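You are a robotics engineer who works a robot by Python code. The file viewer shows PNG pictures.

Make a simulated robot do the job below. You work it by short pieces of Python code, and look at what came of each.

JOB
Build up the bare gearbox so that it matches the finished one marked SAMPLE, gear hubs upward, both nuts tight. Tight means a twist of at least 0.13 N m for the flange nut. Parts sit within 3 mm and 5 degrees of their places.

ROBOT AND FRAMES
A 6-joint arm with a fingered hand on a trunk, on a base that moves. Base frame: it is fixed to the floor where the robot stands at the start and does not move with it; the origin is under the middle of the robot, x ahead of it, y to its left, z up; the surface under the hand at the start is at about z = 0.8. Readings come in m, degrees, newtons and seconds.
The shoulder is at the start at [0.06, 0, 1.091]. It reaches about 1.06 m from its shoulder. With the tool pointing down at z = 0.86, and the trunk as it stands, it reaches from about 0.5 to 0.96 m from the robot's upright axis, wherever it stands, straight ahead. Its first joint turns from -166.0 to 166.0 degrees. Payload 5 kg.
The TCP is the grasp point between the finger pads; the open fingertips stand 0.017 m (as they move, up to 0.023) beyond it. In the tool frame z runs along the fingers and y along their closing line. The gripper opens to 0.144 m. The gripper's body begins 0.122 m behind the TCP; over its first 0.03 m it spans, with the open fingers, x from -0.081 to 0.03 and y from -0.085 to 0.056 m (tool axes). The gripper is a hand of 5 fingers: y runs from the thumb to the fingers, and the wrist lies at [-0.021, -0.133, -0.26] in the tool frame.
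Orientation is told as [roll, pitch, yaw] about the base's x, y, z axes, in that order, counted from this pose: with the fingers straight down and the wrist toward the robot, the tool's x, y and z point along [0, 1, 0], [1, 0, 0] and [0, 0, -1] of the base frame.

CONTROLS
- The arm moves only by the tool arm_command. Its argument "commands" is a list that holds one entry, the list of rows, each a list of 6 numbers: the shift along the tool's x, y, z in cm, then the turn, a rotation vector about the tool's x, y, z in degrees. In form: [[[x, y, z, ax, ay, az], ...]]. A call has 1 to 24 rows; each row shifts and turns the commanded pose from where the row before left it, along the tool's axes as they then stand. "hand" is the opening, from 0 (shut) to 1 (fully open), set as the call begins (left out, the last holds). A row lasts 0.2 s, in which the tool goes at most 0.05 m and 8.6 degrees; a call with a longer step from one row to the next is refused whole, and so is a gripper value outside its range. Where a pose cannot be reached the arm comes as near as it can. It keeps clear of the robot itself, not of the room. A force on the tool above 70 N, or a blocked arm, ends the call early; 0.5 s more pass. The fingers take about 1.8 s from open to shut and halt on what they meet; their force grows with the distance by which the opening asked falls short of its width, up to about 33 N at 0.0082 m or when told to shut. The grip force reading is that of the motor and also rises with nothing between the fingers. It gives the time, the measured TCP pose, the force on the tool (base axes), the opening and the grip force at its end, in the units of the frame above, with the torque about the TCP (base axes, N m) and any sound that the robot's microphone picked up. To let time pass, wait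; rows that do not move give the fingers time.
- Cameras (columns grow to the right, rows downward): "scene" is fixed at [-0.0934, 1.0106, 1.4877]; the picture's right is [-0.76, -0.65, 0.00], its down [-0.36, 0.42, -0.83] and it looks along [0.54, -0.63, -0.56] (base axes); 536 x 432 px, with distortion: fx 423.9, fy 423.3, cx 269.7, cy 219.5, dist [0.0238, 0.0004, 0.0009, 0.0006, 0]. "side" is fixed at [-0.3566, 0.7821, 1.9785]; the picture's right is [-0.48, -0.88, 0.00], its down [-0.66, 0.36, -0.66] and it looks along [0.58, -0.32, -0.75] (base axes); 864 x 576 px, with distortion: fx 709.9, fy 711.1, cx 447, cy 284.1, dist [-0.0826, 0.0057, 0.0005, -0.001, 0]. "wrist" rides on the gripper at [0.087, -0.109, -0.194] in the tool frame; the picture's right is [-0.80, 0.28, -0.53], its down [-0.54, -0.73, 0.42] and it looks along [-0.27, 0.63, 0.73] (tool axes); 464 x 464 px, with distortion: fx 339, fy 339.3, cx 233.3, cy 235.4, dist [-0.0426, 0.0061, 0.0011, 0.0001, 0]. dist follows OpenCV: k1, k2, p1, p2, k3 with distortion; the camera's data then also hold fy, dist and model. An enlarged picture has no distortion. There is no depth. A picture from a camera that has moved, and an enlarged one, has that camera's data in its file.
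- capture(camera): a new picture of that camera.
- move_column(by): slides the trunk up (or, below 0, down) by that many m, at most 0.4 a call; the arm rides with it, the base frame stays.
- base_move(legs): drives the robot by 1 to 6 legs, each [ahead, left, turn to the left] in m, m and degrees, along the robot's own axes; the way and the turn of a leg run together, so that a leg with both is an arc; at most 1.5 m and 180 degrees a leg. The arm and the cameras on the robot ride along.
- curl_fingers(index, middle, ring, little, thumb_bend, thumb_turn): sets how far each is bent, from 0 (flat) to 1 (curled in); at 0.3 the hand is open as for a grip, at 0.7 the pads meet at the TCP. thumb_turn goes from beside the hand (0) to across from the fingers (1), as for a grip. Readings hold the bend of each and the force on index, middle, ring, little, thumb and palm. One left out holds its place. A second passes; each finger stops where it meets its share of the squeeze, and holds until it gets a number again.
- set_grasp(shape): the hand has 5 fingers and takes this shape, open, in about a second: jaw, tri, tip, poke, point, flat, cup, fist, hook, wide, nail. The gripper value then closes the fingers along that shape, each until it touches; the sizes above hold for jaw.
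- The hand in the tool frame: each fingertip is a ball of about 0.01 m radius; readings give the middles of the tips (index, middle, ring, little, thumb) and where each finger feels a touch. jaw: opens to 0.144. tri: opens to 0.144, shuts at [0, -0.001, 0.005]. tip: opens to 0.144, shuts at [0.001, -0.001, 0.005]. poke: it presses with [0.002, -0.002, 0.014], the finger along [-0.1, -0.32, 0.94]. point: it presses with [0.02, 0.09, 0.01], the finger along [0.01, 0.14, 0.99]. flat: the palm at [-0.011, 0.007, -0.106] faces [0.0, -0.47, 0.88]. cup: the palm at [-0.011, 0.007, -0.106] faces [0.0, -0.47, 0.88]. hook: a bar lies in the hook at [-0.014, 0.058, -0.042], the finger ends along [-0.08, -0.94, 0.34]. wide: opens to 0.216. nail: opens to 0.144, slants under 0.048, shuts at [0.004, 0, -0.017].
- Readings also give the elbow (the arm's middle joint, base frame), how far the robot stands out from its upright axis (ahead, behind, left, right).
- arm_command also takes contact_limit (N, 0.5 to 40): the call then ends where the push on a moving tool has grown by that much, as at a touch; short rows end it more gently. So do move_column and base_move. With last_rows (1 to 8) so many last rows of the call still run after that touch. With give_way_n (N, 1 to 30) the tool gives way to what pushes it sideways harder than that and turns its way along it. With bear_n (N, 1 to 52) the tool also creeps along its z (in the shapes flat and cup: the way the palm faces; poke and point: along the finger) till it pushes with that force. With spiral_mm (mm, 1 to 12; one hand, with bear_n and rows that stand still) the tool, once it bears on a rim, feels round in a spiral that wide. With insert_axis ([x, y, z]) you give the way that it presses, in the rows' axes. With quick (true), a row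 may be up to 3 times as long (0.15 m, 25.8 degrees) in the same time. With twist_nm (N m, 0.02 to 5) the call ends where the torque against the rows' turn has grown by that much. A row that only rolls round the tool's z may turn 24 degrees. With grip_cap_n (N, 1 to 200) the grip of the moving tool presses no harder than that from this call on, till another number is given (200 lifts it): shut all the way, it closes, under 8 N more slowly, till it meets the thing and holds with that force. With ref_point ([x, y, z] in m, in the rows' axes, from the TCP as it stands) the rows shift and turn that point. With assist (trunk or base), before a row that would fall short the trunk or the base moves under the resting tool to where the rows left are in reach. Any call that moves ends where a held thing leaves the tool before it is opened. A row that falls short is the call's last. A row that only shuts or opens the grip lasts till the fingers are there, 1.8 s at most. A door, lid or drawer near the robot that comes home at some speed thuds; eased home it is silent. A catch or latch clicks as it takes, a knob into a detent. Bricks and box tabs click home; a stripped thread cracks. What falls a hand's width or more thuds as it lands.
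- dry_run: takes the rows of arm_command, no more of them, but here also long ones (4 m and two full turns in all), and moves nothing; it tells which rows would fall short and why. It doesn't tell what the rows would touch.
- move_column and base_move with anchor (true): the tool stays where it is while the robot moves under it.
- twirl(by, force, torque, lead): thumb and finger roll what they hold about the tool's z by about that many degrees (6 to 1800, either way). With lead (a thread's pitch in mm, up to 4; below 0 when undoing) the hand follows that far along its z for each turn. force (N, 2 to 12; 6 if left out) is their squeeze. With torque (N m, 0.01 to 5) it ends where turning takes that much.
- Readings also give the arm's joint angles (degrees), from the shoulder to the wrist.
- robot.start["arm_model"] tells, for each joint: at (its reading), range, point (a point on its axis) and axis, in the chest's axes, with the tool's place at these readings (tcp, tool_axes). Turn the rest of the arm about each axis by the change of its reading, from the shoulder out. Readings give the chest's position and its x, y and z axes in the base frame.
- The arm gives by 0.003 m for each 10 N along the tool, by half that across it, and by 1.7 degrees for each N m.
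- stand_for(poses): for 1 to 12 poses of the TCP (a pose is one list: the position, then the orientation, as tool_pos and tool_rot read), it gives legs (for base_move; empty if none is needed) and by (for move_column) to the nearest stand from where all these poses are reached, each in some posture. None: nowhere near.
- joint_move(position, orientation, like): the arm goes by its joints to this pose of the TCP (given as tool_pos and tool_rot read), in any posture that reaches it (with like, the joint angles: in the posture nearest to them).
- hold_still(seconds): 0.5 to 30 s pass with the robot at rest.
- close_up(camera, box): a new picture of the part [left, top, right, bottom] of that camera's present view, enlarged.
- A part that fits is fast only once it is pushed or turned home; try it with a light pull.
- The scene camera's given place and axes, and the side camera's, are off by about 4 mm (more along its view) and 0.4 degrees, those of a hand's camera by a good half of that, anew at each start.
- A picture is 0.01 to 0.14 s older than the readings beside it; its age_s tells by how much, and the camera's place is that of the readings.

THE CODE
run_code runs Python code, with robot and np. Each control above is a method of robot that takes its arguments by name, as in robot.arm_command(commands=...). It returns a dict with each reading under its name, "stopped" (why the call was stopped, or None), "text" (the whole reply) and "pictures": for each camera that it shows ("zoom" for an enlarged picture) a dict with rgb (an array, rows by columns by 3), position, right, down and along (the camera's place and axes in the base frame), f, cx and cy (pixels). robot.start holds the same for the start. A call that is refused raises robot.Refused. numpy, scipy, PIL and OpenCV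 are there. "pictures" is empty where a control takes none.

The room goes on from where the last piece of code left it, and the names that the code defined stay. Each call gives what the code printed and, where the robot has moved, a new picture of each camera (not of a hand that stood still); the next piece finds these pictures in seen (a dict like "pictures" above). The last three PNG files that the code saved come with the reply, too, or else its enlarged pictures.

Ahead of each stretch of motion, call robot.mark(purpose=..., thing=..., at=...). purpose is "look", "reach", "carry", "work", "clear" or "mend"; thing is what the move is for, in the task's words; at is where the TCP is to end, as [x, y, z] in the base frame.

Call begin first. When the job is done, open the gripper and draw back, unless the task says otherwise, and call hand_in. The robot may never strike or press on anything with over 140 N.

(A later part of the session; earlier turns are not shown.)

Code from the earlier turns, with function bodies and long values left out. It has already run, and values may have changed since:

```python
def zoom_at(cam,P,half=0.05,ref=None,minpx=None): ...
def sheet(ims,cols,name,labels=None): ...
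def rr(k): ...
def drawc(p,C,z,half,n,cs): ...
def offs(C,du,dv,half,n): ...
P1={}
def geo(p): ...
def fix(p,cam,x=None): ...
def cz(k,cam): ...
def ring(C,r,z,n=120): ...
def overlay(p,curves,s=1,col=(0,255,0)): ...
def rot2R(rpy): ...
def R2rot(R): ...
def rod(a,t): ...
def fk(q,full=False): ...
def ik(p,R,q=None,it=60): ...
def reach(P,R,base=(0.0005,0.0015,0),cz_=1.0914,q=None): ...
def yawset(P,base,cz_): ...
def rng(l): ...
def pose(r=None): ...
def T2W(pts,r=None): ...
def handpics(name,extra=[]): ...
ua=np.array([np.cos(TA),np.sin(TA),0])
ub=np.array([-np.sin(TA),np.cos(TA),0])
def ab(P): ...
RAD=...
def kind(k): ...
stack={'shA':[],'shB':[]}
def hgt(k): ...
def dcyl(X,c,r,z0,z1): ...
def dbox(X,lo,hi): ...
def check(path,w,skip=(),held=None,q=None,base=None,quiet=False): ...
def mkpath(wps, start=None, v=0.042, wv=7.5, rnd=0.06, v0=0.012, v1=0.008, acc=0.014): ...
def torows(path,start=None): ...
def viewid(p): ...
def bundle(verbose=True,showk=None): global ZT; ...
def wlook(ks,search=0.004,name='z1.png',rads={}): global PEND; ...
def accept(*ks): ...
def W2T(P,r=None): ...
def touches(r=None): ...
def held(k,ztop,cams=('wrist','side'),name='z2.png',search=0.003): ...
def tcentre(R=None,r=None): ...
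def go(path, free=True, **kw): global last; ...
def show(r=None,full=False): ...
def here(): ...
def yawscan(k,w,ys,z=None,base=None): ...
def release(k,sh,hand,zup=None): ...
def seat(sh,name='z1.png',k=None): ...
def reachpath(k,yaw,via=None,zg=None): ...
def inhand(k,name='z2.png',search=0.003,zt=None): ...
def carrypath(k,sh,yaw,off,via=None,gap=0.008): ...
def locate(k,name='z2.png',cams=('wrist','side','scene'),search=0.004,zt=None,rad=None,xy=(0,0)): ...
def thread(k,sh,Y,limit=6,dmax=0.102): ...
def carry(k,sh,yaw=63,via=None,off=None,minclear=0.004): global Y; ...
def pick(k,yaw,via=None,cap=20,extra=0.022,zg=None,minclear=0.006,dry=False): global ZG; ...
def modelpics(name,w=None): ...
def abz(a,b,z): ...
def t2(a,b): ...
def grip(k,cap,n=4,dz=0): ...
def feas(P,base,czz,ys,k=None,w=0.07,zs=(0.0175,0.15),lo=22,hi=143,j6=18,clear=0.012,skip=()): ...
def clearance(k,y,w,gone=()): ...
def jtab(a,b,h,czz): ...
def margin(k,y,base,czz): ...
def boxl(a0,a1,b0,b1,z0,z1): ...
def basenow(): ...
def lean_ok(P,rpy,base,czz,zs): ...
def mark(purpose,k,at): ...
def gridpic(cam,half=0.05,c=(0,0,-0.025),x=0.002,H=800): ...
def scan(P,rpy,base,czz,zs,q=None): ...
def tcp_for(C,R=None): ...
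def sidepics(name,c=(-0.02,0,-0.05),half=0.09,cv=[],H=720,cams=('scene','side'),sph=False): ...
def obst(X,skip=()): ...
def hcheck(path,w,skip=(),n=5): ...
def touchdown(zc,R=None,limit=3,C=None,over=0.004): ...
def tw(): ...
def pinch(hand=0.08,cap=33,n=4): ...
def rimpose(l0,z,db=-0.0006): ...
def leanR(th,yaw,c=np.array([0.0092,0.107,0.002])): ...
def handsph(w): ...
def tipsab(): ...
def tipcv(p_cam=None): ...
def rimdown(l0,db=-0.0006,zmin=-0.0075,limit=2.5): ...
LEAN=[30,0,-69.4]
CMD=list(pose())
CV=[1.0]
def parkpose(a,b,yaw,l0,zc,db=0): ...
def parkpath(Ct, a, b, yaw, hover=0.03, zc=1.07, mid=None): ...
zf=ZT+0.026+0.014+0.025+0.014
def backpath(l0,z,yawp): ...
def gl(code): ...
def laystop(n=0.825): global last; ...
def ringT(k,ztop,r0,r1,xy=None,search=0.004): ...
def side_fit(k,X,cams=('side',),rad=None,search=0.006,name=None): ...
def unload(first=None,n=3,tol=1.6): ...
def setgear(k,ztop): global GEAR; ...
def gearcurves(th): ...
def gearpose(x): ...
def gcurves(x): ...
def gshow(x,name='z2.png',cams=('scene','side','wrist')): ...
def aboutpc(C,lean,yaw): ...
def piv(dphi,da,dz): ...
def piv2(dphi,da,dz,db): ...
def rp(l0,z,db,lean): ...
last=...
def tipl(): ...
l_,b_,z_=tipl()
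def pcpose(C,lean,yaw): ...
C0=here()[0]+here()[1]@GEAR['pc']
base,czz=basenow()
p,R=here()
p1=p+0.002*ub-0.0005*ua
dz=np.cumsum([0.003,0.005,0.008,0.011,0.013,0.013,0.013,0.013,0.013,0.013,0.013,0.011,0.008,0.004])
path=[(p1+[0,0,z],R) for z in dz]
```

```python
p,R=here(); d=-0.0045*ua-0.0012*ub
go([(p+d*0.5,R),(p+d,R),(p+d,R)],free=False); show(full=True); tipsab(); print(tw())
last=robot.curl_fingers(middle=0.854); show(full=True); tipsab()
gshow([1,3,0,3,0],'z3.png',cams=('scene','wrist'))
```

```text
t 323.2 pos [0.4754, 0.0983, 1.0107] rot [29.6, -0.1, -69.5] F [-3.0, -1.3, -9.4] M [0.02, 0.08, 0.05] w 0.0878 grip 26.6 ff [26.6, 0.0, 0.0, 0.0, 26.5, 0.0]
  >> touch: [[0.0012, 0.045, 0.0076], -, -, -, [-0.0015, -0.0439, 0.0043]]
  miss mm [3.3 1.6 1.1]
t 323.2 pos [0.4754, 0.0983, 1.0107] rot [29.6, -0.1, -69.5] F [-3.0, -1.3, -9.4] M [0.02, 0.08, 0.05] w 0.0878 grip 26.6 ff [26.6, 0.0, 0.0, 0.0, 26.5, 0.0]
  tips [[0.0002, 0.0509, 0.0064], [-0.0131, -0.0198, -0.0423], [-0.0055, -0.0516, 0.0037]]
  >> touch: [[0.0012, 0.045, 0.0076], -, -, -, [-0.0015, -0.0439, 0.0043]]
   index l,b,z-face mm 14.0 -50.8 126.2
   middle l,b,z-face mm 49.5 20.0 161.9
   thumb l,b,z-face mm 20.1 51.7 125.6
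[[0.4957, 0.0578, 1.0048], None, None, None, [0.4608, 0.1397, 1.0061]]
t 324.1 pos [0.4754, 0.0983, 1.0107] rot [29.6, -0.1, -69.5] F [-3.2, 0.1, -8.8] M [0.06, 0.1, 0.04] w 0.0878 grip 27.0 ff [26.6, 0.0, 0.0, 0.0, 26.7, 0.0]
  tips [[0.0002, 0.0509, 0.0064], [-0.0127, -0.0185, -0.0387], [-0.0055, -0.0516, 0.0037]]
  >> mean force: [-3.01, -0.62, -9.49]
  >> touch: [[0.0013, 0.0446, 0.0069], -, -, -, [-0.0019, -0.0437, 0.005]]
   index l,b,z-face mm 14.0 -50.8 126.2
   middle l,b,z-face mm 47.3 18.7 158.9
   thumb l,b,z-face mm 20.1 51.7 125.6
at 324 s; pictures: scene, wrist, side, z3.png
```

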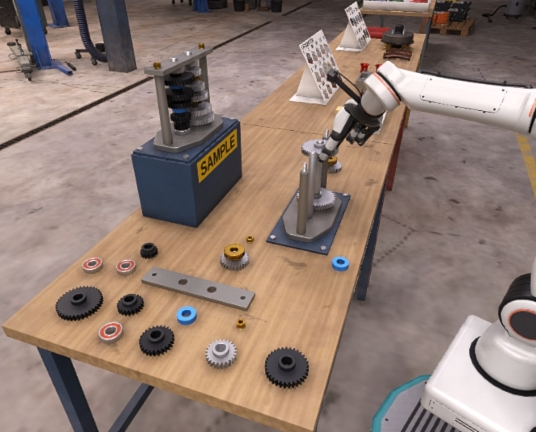

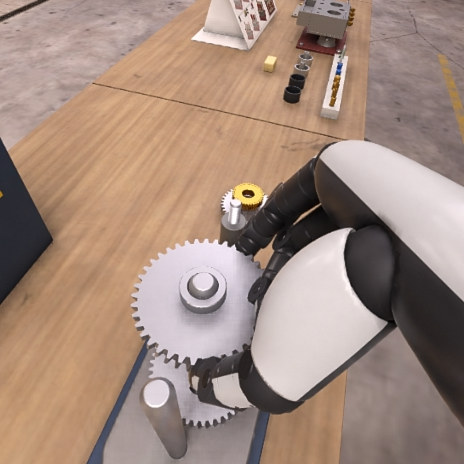

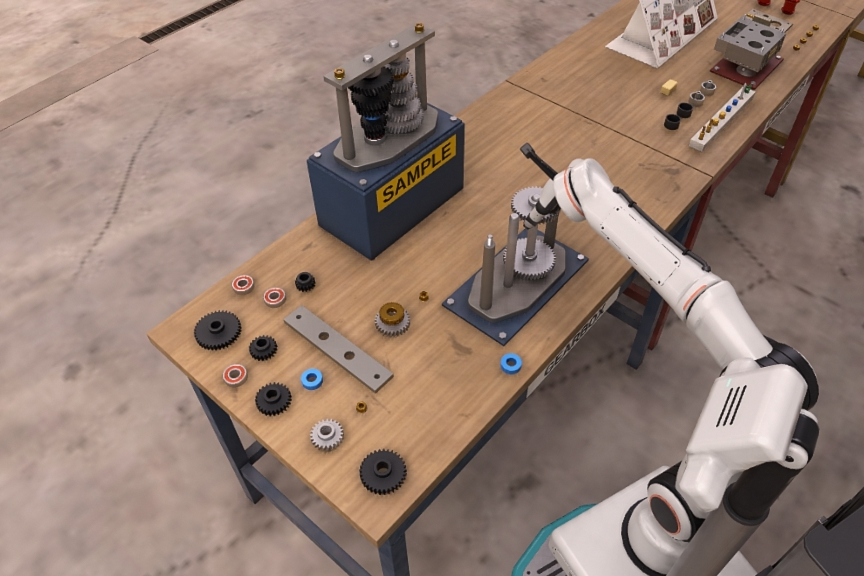

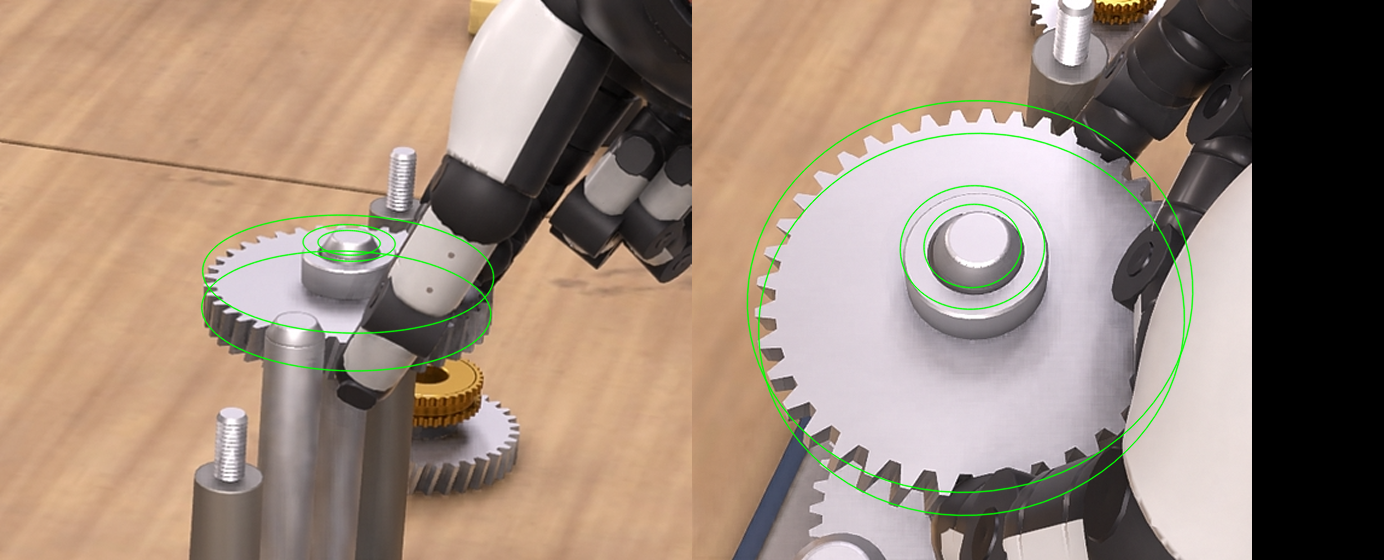

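```python
setgear('S2',1.0255)
p,R=here(); C=p+R@GEAR['pc']; yw=R2rot(R)[2]; l0_=R2rot(R)[0]
path=[pcpose(C-da*ua+[0,0,z],l0_+dl,yw) for z,dl,da in ((0.005,0,0.0005),(0.015,0,0.001),(0.028,0,0.0015),(0.041,5,0.002),(0.053,12,0.003),(0.063,19,0.004),(0.070,23,0.005),(0.073,24,0.005))]
t=robot.dry_run(commands=[torows(path,here())])['text']; assert t.startswith('every'); check(path,0.086,skip=('on_S2',))
mark('carry','S2',path[-1][0]); go(path,free=False); show(full=True); print(last['bend'])
gshow([4,0,5,0,0],'z3.png',cams=('scene','wrist'))
```

```text
rows 8 ik err 0.0000 max dq [1. 4. 0. 5. 3. 9. 7.] q end [  4. -21.   0. 111. -42.  39.  92.] 
  nearest [('postR', (0.0071, 0, 0)), ('shA', (0.0084, 0, 11)), ('shB', (0.0353, 0, 10)), ('postL', (0.075, 0, 11))]
t 325.5 pos [0.4723, 0.0965, 1.0558] rot [32.4, -0.2, -69.5] F [0.9, 0.0, 0.1] M [-0.01, 0.01, 0.01] w 0.0086 grip 0.0 ff [0.0, 0.0, 0.1, 0.0, 0.0, 0.1]
  >> stopped in row 5: the held thing left the tool; the commanded pose is now the measured one
  miss mm [  6.7   2.2 -25.3]
t 325.5 pos [0.4723, 0.0965, 1.0558] rot [32.4, -0.2, -69.5] F [0.9, 0.0, 0.1] M [-0.01, 0.01, 0.01] w 0.0086 grip 0.0 ff [0.0, 0.0, 0.1, 0.0, 0.0, 0.1]
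  tips [[0.0037, 0.0104, -0.0015], [-0.0134, -0.0185, -0.0408], [0.0035, -0.0133, -0.003]]
  >> stopped in row 5: the held thing left the tool; the commanded pose is now the measured one
[0.72, 0.85, 1.0, 1.0, 0.6, 1.0]
at 326 s; pictures: scene, wrist, side, z3.png
```

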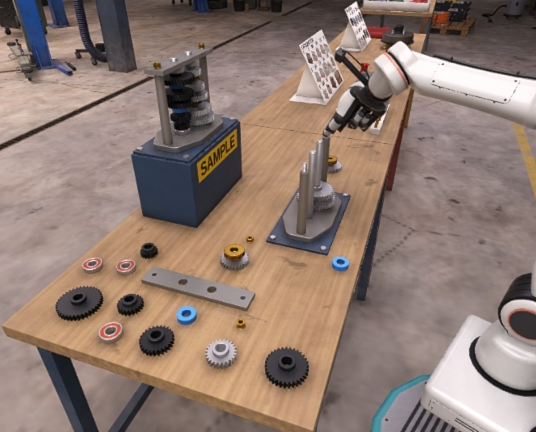

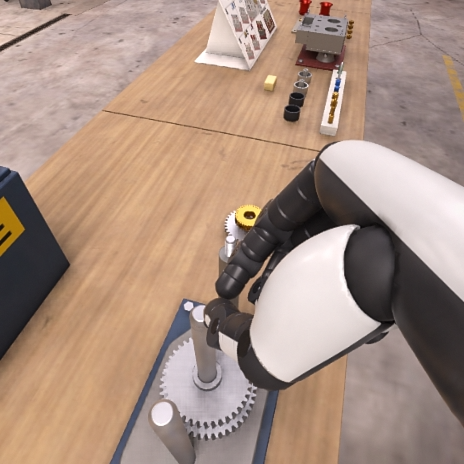

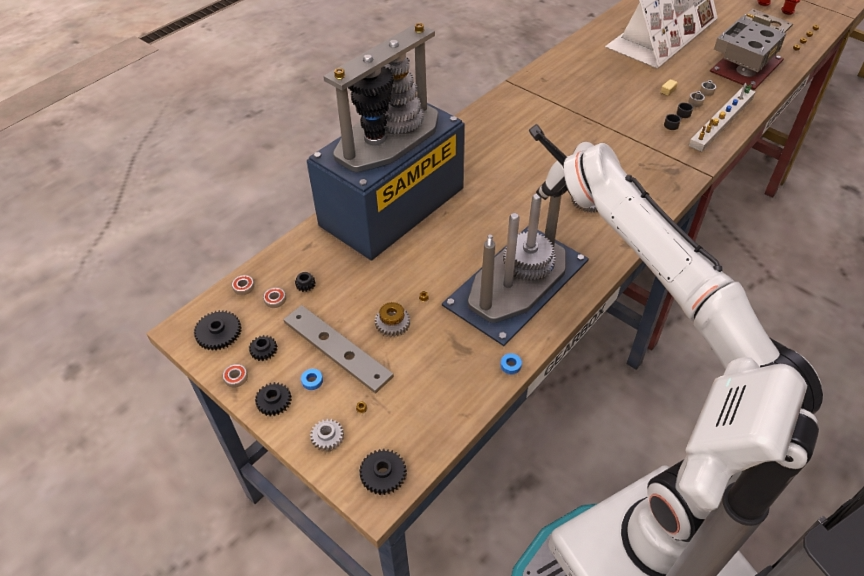

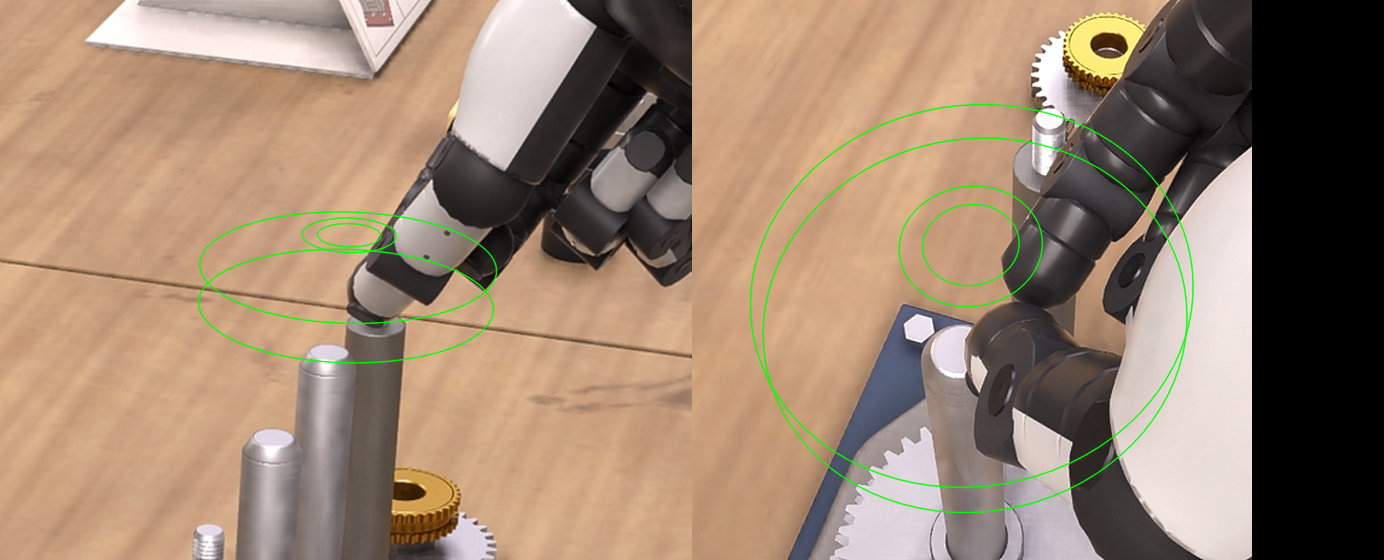

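```python
CMD[0],CMD[1]=pose(); CV[0]=1.0
path=mkpath([(rimpose(0.034,1.04,0.001),LEAN),(rimpose(0.034,0.97,0.001),LEAN),(rimpose(0.027,zf+0.03,0.001),LEAN),(rimpose(0.025,zf+0.006,0.001),LEAN)],start=here(),v=0.025,rnd=0.015,v0=0.004,v1=0.005,acc=0.007)
hcheck(path,0.092,skip=('on_S2',)); t=robot.dry_run(commands=[torows(path,here())])['text']; assert t.startswith('every')
mark('reach','S2',rimpose(0.011,zf-0.003,0.001)); go(path,hand=0.64); tipsab(); print(last['bend'])
seat('shB','z1.png')
```

```text
[('postR', (0.0096, 10, 0)), ('shA', (0.0105, 10, 10)), ('on_S1', (0.0206, 10, 0)), ('shB', (0.0391, 10, 0)), ('on_bear4', (0.0472, 10, 0))]
t 328.2 pos [0.4634, 0.0954, 0.8888] rot [30.0, 0.0, -69.5] F [-0.4, 0.1, 0.5] M [0.02, 0.0, -0.01] w 0.093 grip 0.0 ff [0.0, 0.1, 0.0, 0.0, 0.0, 0.0]
  tips [[0.0002, 0.056, 0.0068], [-0.0124, -0.0047, -0.0663], [-0.0006, -0.0574, 0.004]]
  miss mm [-1.8 -0.1 -0.5]
   index l,b,z-face mm 26.0 -54.4 3.9
   middle l,b,z-face mm 73.3 6.3 60.9
   thumb l,b,z-face mm 27.9 59.0 5.9
[0.44, 0.93, 0.95, 0.96, 0.44, 0.99]
at 328 s; pictures: scene, wrist, side, z1.png
```

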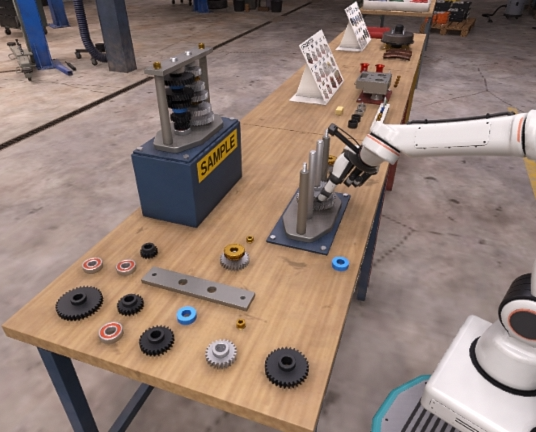

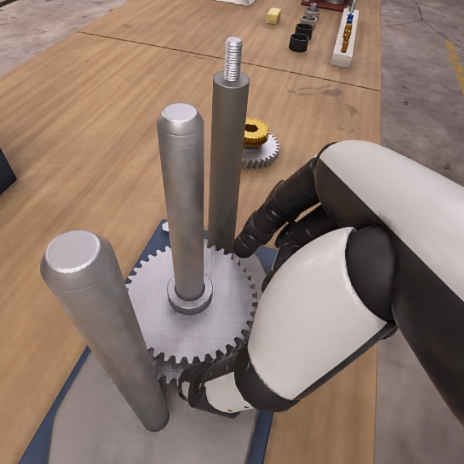

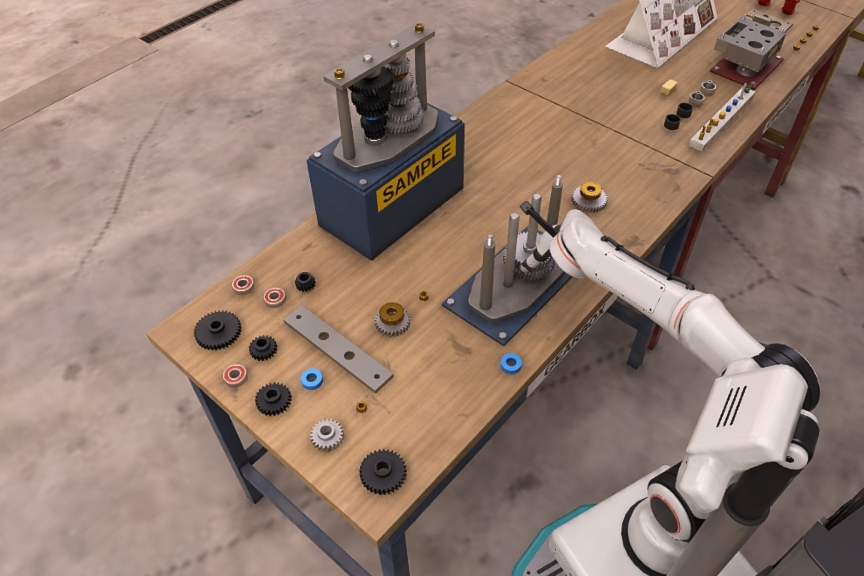

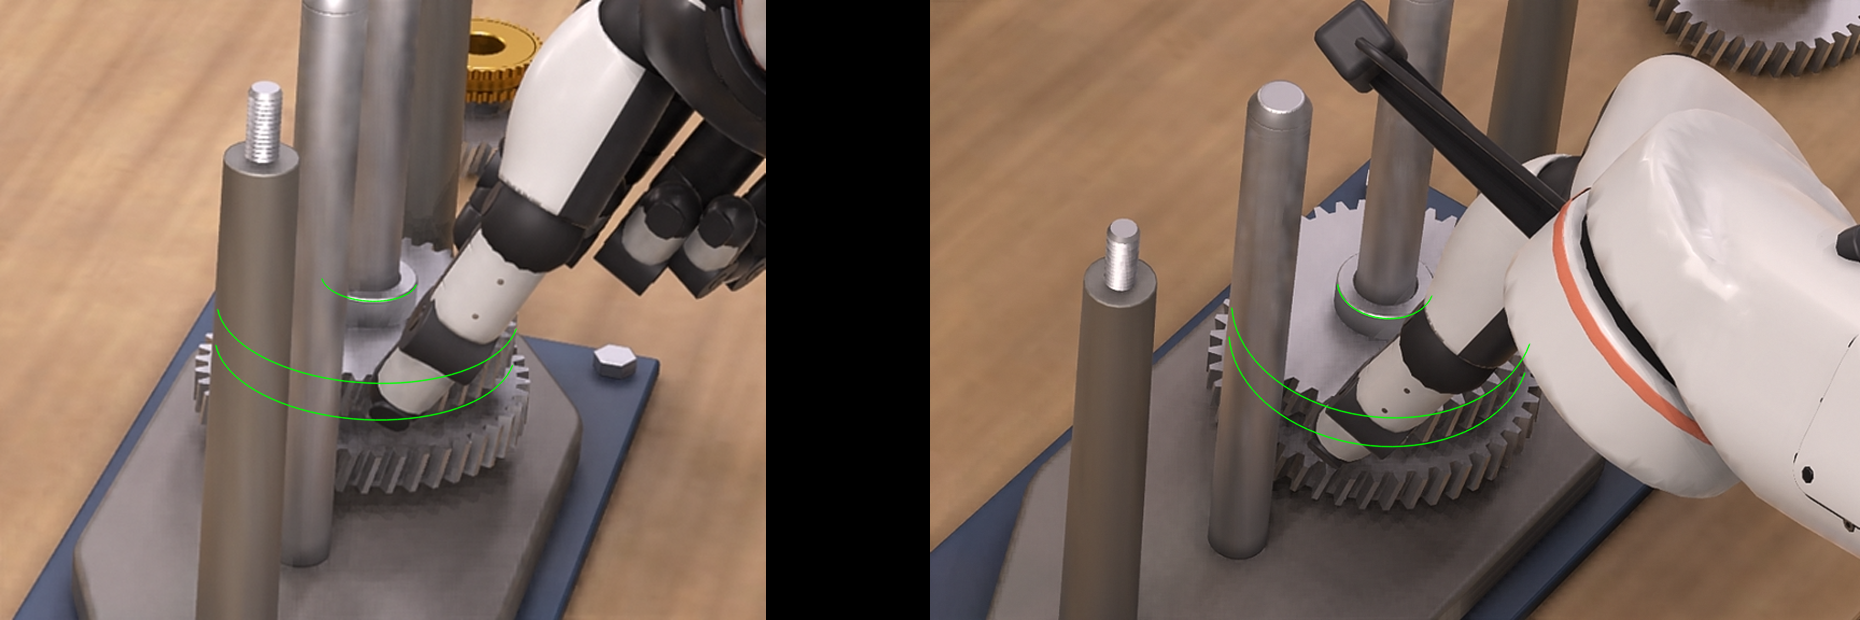

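```python
p,R=here(); l_,b_,z_=tipl()
go([(p+da*ua+(0.001-b_)*ub+[0,0,dz],R) for da,dz in ((0.002,-0.004),(0.006,-0.0075),(0.011,-0.008),(0.0135,-0.008),(0.0152,-0.008))],contact_limit=2.5); tipsab()
pinch(0.505,10,4); tipsab()
p,R=here(); z00=tipl()[2]; TEST=[]
for k in range(1,9):
    P_=p-[0,0,0.003*k]; CM=(p-[0,0,0.003*(k-1)],R)
    last=robot.arm_command(commands=[torows([(P_,R)]*3,CM)]); l_,b_,z_=tipl(); F=np.array(last['mean force'])
    print(k,'F a,b,z',round(F@ua,1),round(F@ub,1),F[2],'ff',last['finger forces'][0],last['finger forces'][4],'l,z',round(l_*1e3,1),round(z_*1e3,1),'tcp z',last['tool_pos'][2])
    CMD[0],CMD[1]=P_,R
    if z_<-0.0085 or last['stopped']: break
```

```text
t 329.6 pos [0.4782, 0.0994, 0.8797] rot [30.0, 0.0, -69.5] F [-1.9, -1.1, -0.5] M [0.02, 0.05, 0.06] w 0.0924 grip 0.0 ff [0.8, 0.1, 0.0, 0.0, 1.7, 0.1]
  >> touch: [[0.005, 0.0625, 0.0067], -, -, -, [0.0042, -0.0642, 0.006]]
  miss mm [-0.7 -0.2 -1.3]
   index l,b,z-face mm 10.7 -55.9 -5.2
   middle l,b,z-face mm 58.1 4.9 51.8
   thumb l,b,z-face mm 13.4 57.1 -3.6
t 330.9 pos [0.4783, 0.0997, 0.8797] rot [30.0, 0.0, -69.5] F [-1.4, 0.2, -0.5] M [-0.02, 0.0, -0.02] w 0.0873 grip 9.7 ff [8.7, 0.0, 0.1, 0.0, 9.3, 0.0]
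  tips [[-0.0002, 0.0538, 0.0059], [-0.0125, -0.0066, -0.0785], [-0.0014, -0.0538, 0.0048]]
  >> mean force: [-1.0, -0.22, 0.2]
  >> touch: [[0.0012, 0.0463, 0.0078], -, -, -, [0.0014, -0.046, 0.0048]]
  miss mm [-0.3  0.2 -0.8]
  touch world [[0.4991, 0.0581, 0.8735], None, None, None, [0.4656, 0.1441, 0.8762]]
   index l,b,z-face mm 11.3 -53.4 -4.6
   middle l,b,z-face mm 64.1 7.0 62.3
   thumb l,b,z-face mm 12.7 54.2 -4.3
1 F a,b,z -0.8 0.8 3.65 ff 8.6 9.5 l,z 10.7 -3.8 tcp z 0.8799
2 F a,b,z -2.6 0.3 8.3 ff 9.3 9.9 l,z 12.0 -5.3 tcp z 0.8785
3 F a,b,z -3.1 1.5 8.39 ff 9.0 9.6 l,z 10.6 -6.8 tcp z 0.8765
4 F a,b,z -3.0 0.9 8.48 ff 9.0 9.7 l,z 12.8 -11.8 tcp z 0.8714
at 334 s; pictures: scene, wrist, side
```

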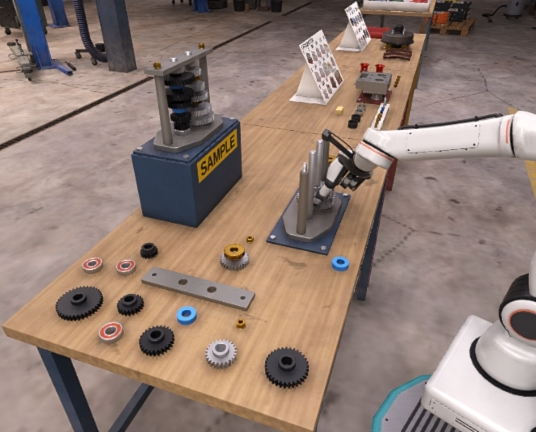

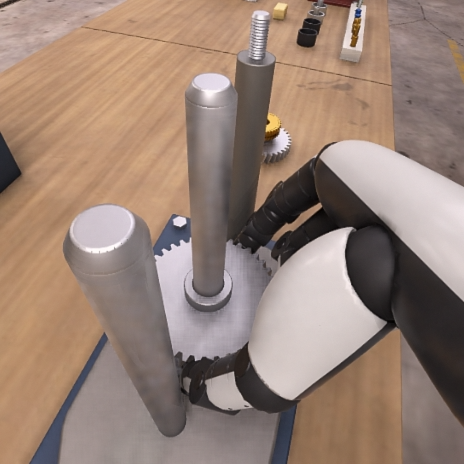

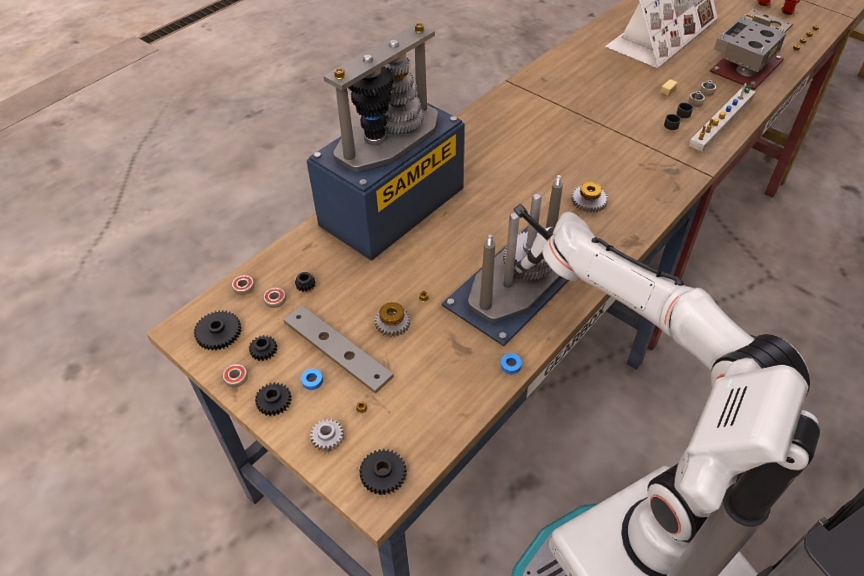

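```python
p,R=here()
for k in range(1,7):
    P_=p-[0,0,0.0015*k]; CM=(p-[0,0,0.0015*(k-1)],R)
    last=robot.arm_command(commands=[torows([(P_,R)]*3,CM)]); l_,b_,z_=tipl(); F=np.array(last['mean force'])
    print(k,'F a,b,z',round(F@ua,1),round(F@ub,1),F[2],'ff',last['finger forces'][0],last['finger forces'][4],'l,z',round(l_*1e3,1),round(z_*1e3,1),'w',last['gripper_width'],[last['fingertips'][i] for i in (0,4)],[last['touch'][i] for i in (0,4)])
    CMD[0],CMD[1]=P_,R
    if F[2]>10.5 or last['stopped']: break
tipsab(); print(tw())
sidepics('z2.png',c=(0,-0.03,0.005),half=0.04,cams=('scene','wrist'),H=640)
```

```text
1 F a,b,z -2.4 1.3 8.18 ff 9.0 9.4 l,z 12.1 -11.8 w 0.0866 [[-0.0002, 0.0528, 0.0056], [-0.0005, -0.0546, 0.0038]] [[0.0021, 0.0461, 0.0073], [0.0005, -0.0455, 0.0044]]
2 F a,b,z -2.8 0.6 8.47 ff 9.2 9.3 l,z 13.2 -13.1 w 0.0866 [[-0.0002, 0.0528, 0.0056], [-0.0001, -0.0539, 0.0036]] [[0.0015, 0.0461, 0.0069], [0.0009, -0.0456, 0.0047]]
3 F a,b,z -2.5 0.7 6.63 ff 10.2 11.2 l,z 12.9 -16.2 w 0.0864 [[-0.0002, 0.0528, 0.0056], [-0.001, -0.0536, 0.0037]] [[0.0015, 0.0478, 0.0069], [0.0002, -0.0475, 0.0065]]
4 F a,b,z -4.4 1.2 8.49 ff 10.7 12.0 l,z 12.8 -16.3 w 0.0863 [[-0.0002, 0.0528, 0.0056], [-0.001, -0.0536, 0.0037]] [[0.0012, 0.0481, 0.0067], [0.0001, -0.0471, 0.0071]]
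5 F a,b,z -3.1 0.5 11.23 ff 11.6 12.9 l,z 12.3 -16.2 w 0.0863 [[-0.0002, 0.0528, 0.0056], [0.0006, -0.0535, 0.0037]] [[-0.0004, 0.0474, 0.0071], [-0.0017, -0.0483, 0.0071]]
   index l,b,z-face mm 12.2 -53.0 -17.3
   middle l,b,z-face mm 66.8 2.5 53.3
   thumb l,b,z-face mm 12.5 53.3 -15.1
[[0.4974, 0.0557, 0.8604], None, None, None, [0.4627, 0.1449, 0.8599]]
at 337 s; pictures: scene, wrist, side, z2.png
```

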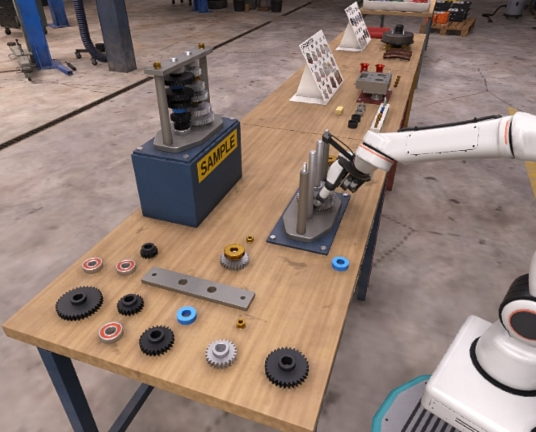

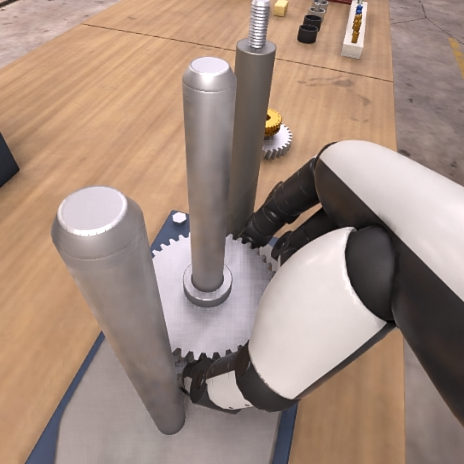

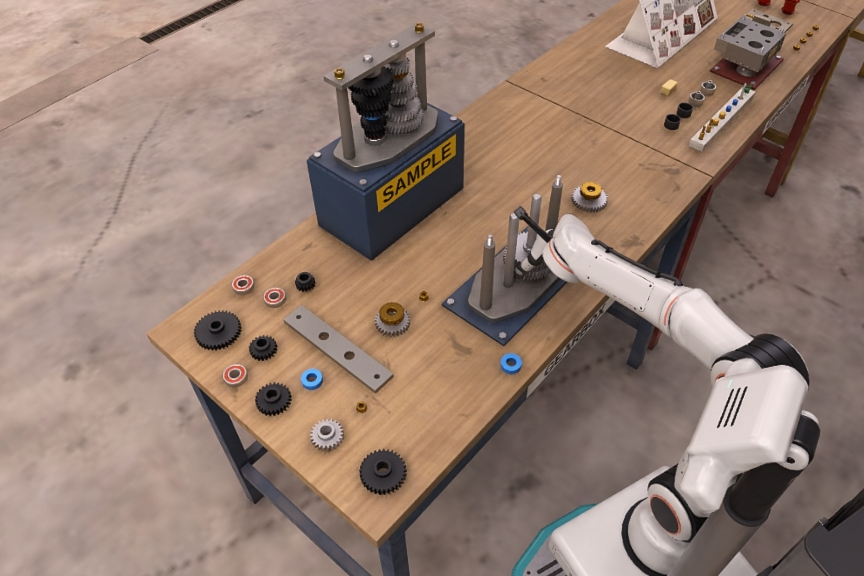

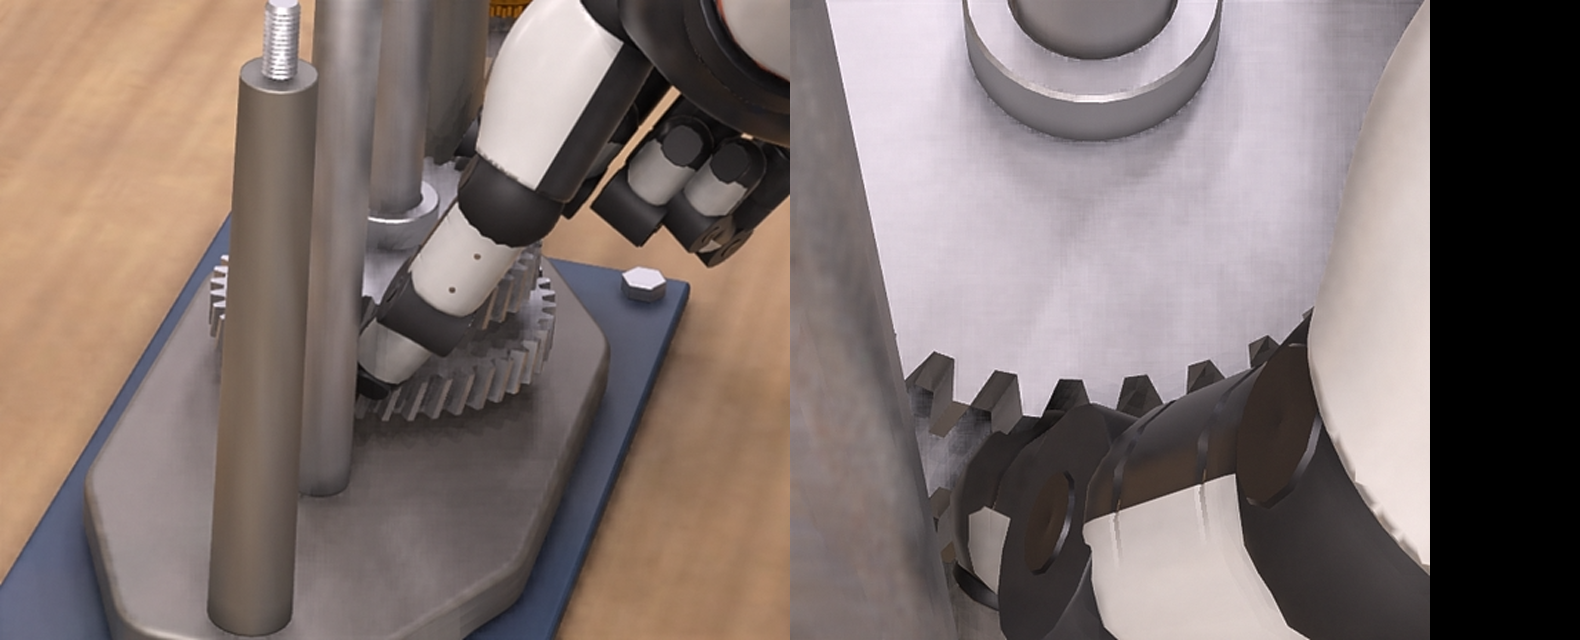

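```python
p,R=here()
mark('carry','S2',p+[0,0,0.04])
go([(p,R)]*4,free=False,grip_cap_n=33); CMD[0],CMD[1]=p.copy(),R; show(full=True); tipsab()
dz=np.cumsum([0.003,0.004,0.005,0.005,0.006,0.006,0.006,0.005,0.003])
go([(p-0.001*ua+[0,0,z],R) for z in dz],free=False); show(full=True); tipsab(); print(tw())
def hubheight(z,name='z1.png'):
    X=np.r_[P1['shB'][:2],z]; pz=fix(zoom_at('scene',X,0.045),'scene'); pw=fix(zoom_at('side',X,0.045),'side')
    cv=[ring(X,0.016,z),ring(X,RAD[stack['shB'][-1]],z-0.011),ring(X,RAD[stack['shB'][-1]],z-0.025)]
    sheet([overlay(q,cv,600/q['rgb'].shape[0]) for q in (pz,pw)],2,name)
zc=np.mean([tw()[i][2] for i in (0,4)]); hubheight(zc+0.025)
```

```text
t 338.6 pos [0.4776, 0.099, 0.8667] rot [30.4, 0.1, -69.4] F [-2.3, -0.3, 10.3] M [0.14, 0.04, 0.03] w 0.0793 grip 27.8 ff [34.0, 0.0, 0.1, 0.1, 36.5, 0.1]
  >> mean force: [-2.78, -0.4, 10.99]
  >> touch: [[0.001, 0.0468, 0.0055], -, -, -, [0.0003, -0.0469, 0.0056]]
  miss mm [-1.  -0.5  5.7]
t 338.6 pos [0.4776, 0.099, 0.8667] rot [30.4, 0.1, -69.4] F [-2.3, -0.3, 10.3] M [0.14, 0.04, 0.03] w 0.0793 grip 27.8 ff [34.0, 0.0, 0.1, 0.1, 36.5, 0.1]
  tips [[-0.0001, 0.0517, 0.0057], [-0.0116, -0.0028, -0.0829], [-0.0003, -0.0535, 0.0039]]
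  >> mean force: [-2.78, -0.4, 10.99]
  >> touch: [[0.001, 0.0468, 0.0055], -, -, -, [0.0003, -0.0469, 0.0056]]
   index l,b,z-face mm 12.1 -51.7 -17.5
   middle l,b,z-face mm 66.9 2.6 53.2
   thumb l,b,z-face mm 13.2 53.5 -15.8
t 340.9 pos [0.4777, 0.0997, 0.8999] rot [29.8, 0.3, -69.5] F [-3.1, -1.5, -13.8] M [0.22, 0.1, -0.01] w 0.0787 grip 25.9 ff [27.6, 0.0, 0.1, 0.0, 26.0, 0.0]
  >> touch: [[0.0008, 0.0461, 0.0023], -, -, -, [-0.0022, -0.045, 0.0042]]
  miss mm [ 0.   0.5 -4.1]
t 340.9 pos [0.4777, 0.0997, 0.8999] rot [29.8, 0.3, -69.5] F [-3.1, -1.5, -13.8] M [0.22, 0.1, -0.01] w 0.0787 grip 25.9 ff [27.6, 0.0, 0.1, 0.0, 26.0, 0.0]
  tips [[-0.0007, 0.0507, 0.0064], [-0.0116, -0.0028, -0.0829], [-0.005, -0.0518, 0.004]]
  >> touch: [[0.0008, 0.0461, 0.0023], -, -, -, [-0.0022, -0.045, 0.0042]]
   index l,b,z-face mm 12.1 -50.1 14.6
   middle l,b,z-face mm 65.8 3.1 87.0
   thumb l,b,z-face mm 16.8 52.4 15.1
[[0.4956, 0.0572, 0.8981], None, None, None, [0.4621, 0.1419, 0.8954]]
at 341 s; pictures: scene, wrist, side, z1.png
```

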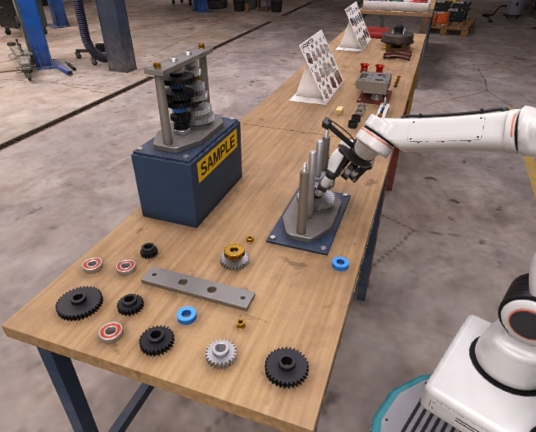

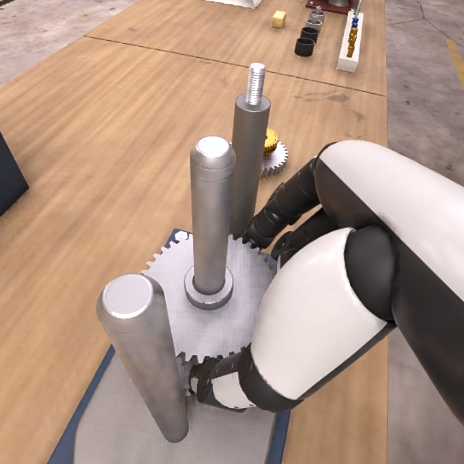

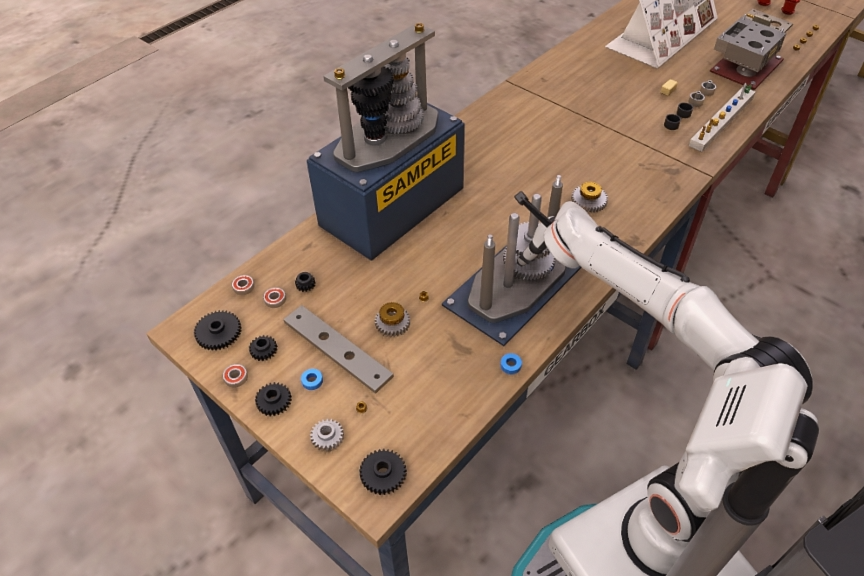

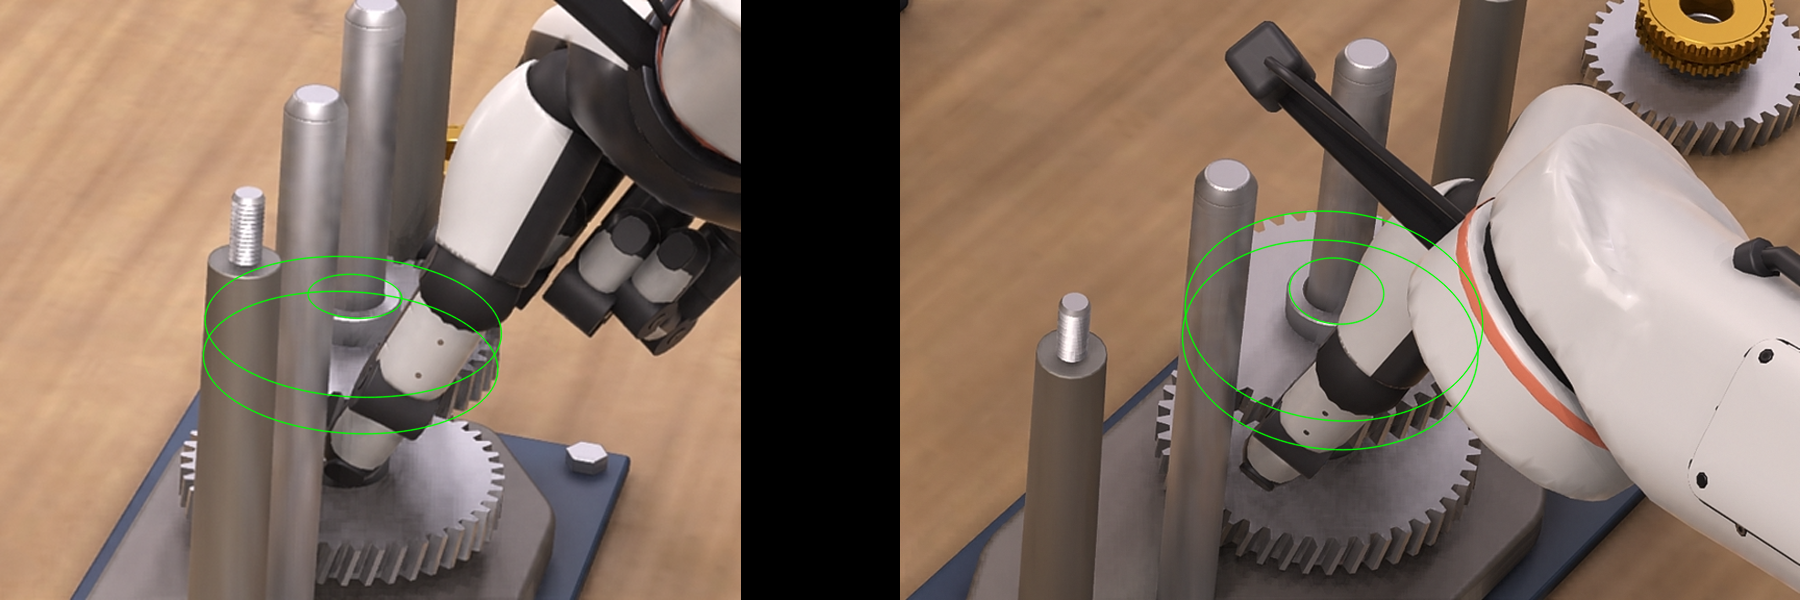

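```python
setgear('S2',0.9212)
p,R=here(); C=p+R@GEAR['pc']
def tilt(C,R,th): Rn=rod(ua,np.radians(th))@R; return (C-Rn@GEAR['pc'],Rn)
dz=np.cumsum([0.002,0.004,0.007]+[0.0085]*10+[0.006,0.003]); print(dz[-1])
path=[tilt(C-0.001*ua-0.0005*ub+[0,0,z],R,min(2.2,0.8*(i+1))) for i,z in enumerate(dz)]
mark('carry','S2',path[-1][0]); go(path,free=False); show(full=True); tipsab(); print(tw())
gshow([0,0,0,0,0],'z3.png',cams=('scene','wrist'))
```

```text
0.10700000000000004
t 344.2 pos [0.4757, 0.0989, 1.0088] rot [30.0, 2.3, -69.4] F [-2.6, -1.1, -10.6] M [0.09, 0.1, -0.02] w 0.0788 grip 24.7 ff [23.7, 0.0, 0.1, 0.0, 23.4, 0.0]
  >> touch: [[0.0014, 0.0461, -0.0002], -, -, -, [-0.0035, -0.0446, 0.0049]]
  miss mm [-1.3  0.1  1.9]
t 344.2 pos [0.4757, 0.0989, 1.0088] rot [30.0, 2.3, -69.4] F [-2.6, -1.1, -10.6] M [0.09, 0.1, -0.02] w 0.0788 grip 24.7 ff [23.7, 0.0, 0.1, 0.0, 23.4, 0.0]
  tips [[0.0001, 0.0499, 0.0054], [-0.0116, -0.0028, -0.0829], [-0.0058, -0.053, 0.0044]]
  >> touch: [[0.0014, 0.0461, -0.0002], -, -, -, [-0.0035, -0.0446, 0.0049]]
   index l,b,z-face mm 13.9 -49.2 123.1
   middle l,b,z-face mm 68.2 0.7 195.8
   thumb l,b,z-face mm 19.5 53.7 125.1
[[0.493, 0.0561, 1.0078], None, None, None, [0.4594, 0.1406, 1.0046]]
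at 344 s; pictures: scene, wrist, side, z3.png
```

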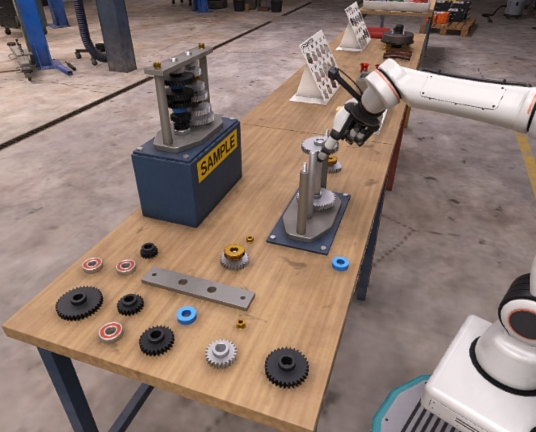

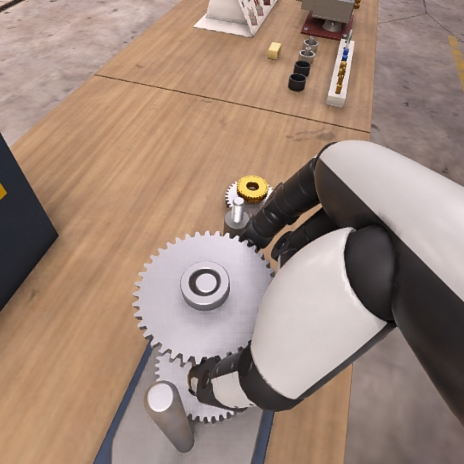

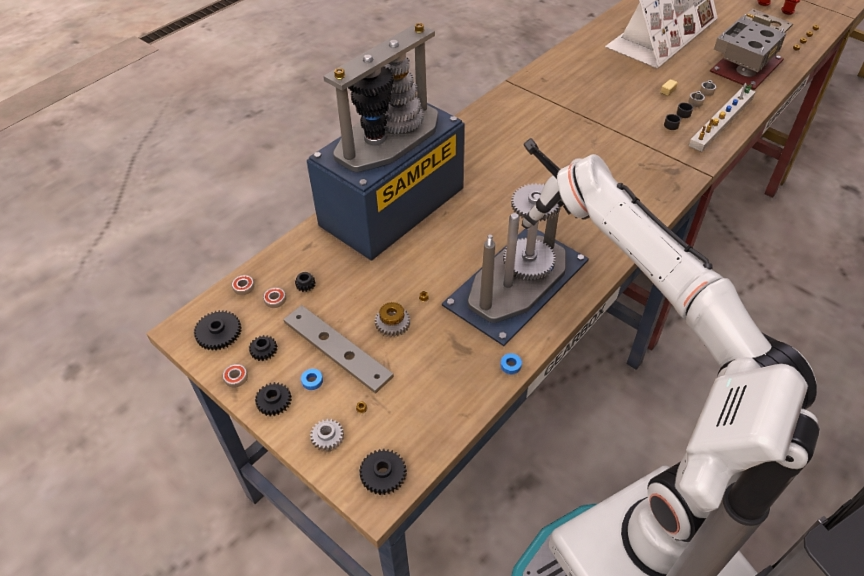

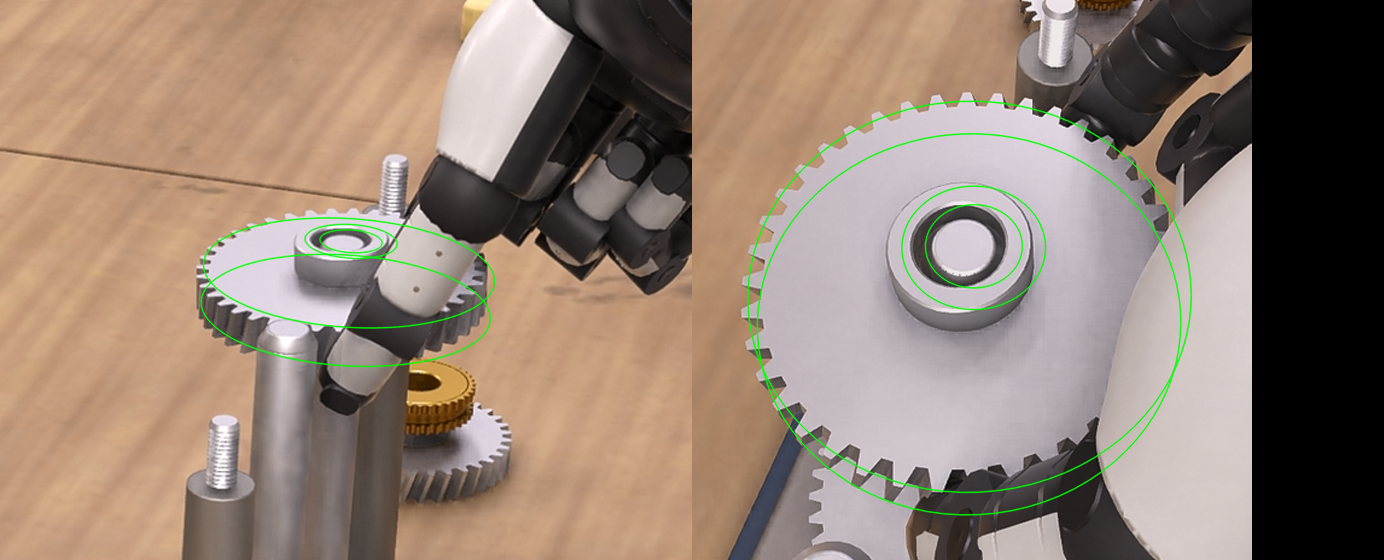

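```python
p,R=here(); C=p+R@GEAR['pc']; zc=np.mean([T2W(last['fingertips'][i])[0][2] for i in (0,4)]); D=zc-(zf-0.0135); print(D)
fr=np.cumsum([0.004,0.009,0.014,0.017,0.017,0.017,0.017,0.015,0.012,0.008,0.005,0.003]); fr=fr/fr[-1]*D
path=[tilt(C+min(0.005,0.002*(i+1))*ua-[0,0,z],R,-min(2.3,0.8*(i+1))) for i,z in enumerate(fr)]
mark('carry','S2',path[-1][0]); go(path,free=False); show(full=True); tipsab(); print(tw())
```

```text
0.1375984335683752
t 347.1 pos [0.4819, 0.1011, 0.8722] rot [30.0, 0.3, -69.4] F [-2.5, 0.1, -3.8] M [0.1, 0.03, 0.0] w 0.0744 grip 6.4 ff [8.4, 0.1, 0.0, 0.0, 9.3, 0.0]
  >> touch: [[0.0038, 0.0454, -0.0088], -, -, -, [0.0005, -0.0444, -0.007]]
  miss mm [0.3 0.5 2.9]
t 347.1 pos [0.4819, 0.1011, 0.8722] rot [30.0, 0.3, -69.4] F [-2.5, 0.1, -3.8] M [0.1, 0.03, 0.0] w 0.0744 grip 6.4 ff [8.4, 0.1, 0.0, 0.0, 9.3, 0.0]
  tips [[-0.0001, 0.0461, 0.0067], [-0.0116, -0.0028, -0.0829], [-0.0041, -0.0504, 0.0041]]
  >> touch: [[0.0038, 0.0454, -0.0088], -, -, -, [0.0005, -0.0444, -0.007]]
   index l,b,z-face mm 6.9 -45.7 -13.0
   middle l,b,z-face mm 61.6 2.9 59.1
   thumb l,b,z-face mm 11.6 50.8 -12.2
[[0.4969, 0.0582, 0.8815], None, None, None, [0.4634, 0.1416, 0.8787]]
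at 347 s; pictures: scene, wrist, side
```

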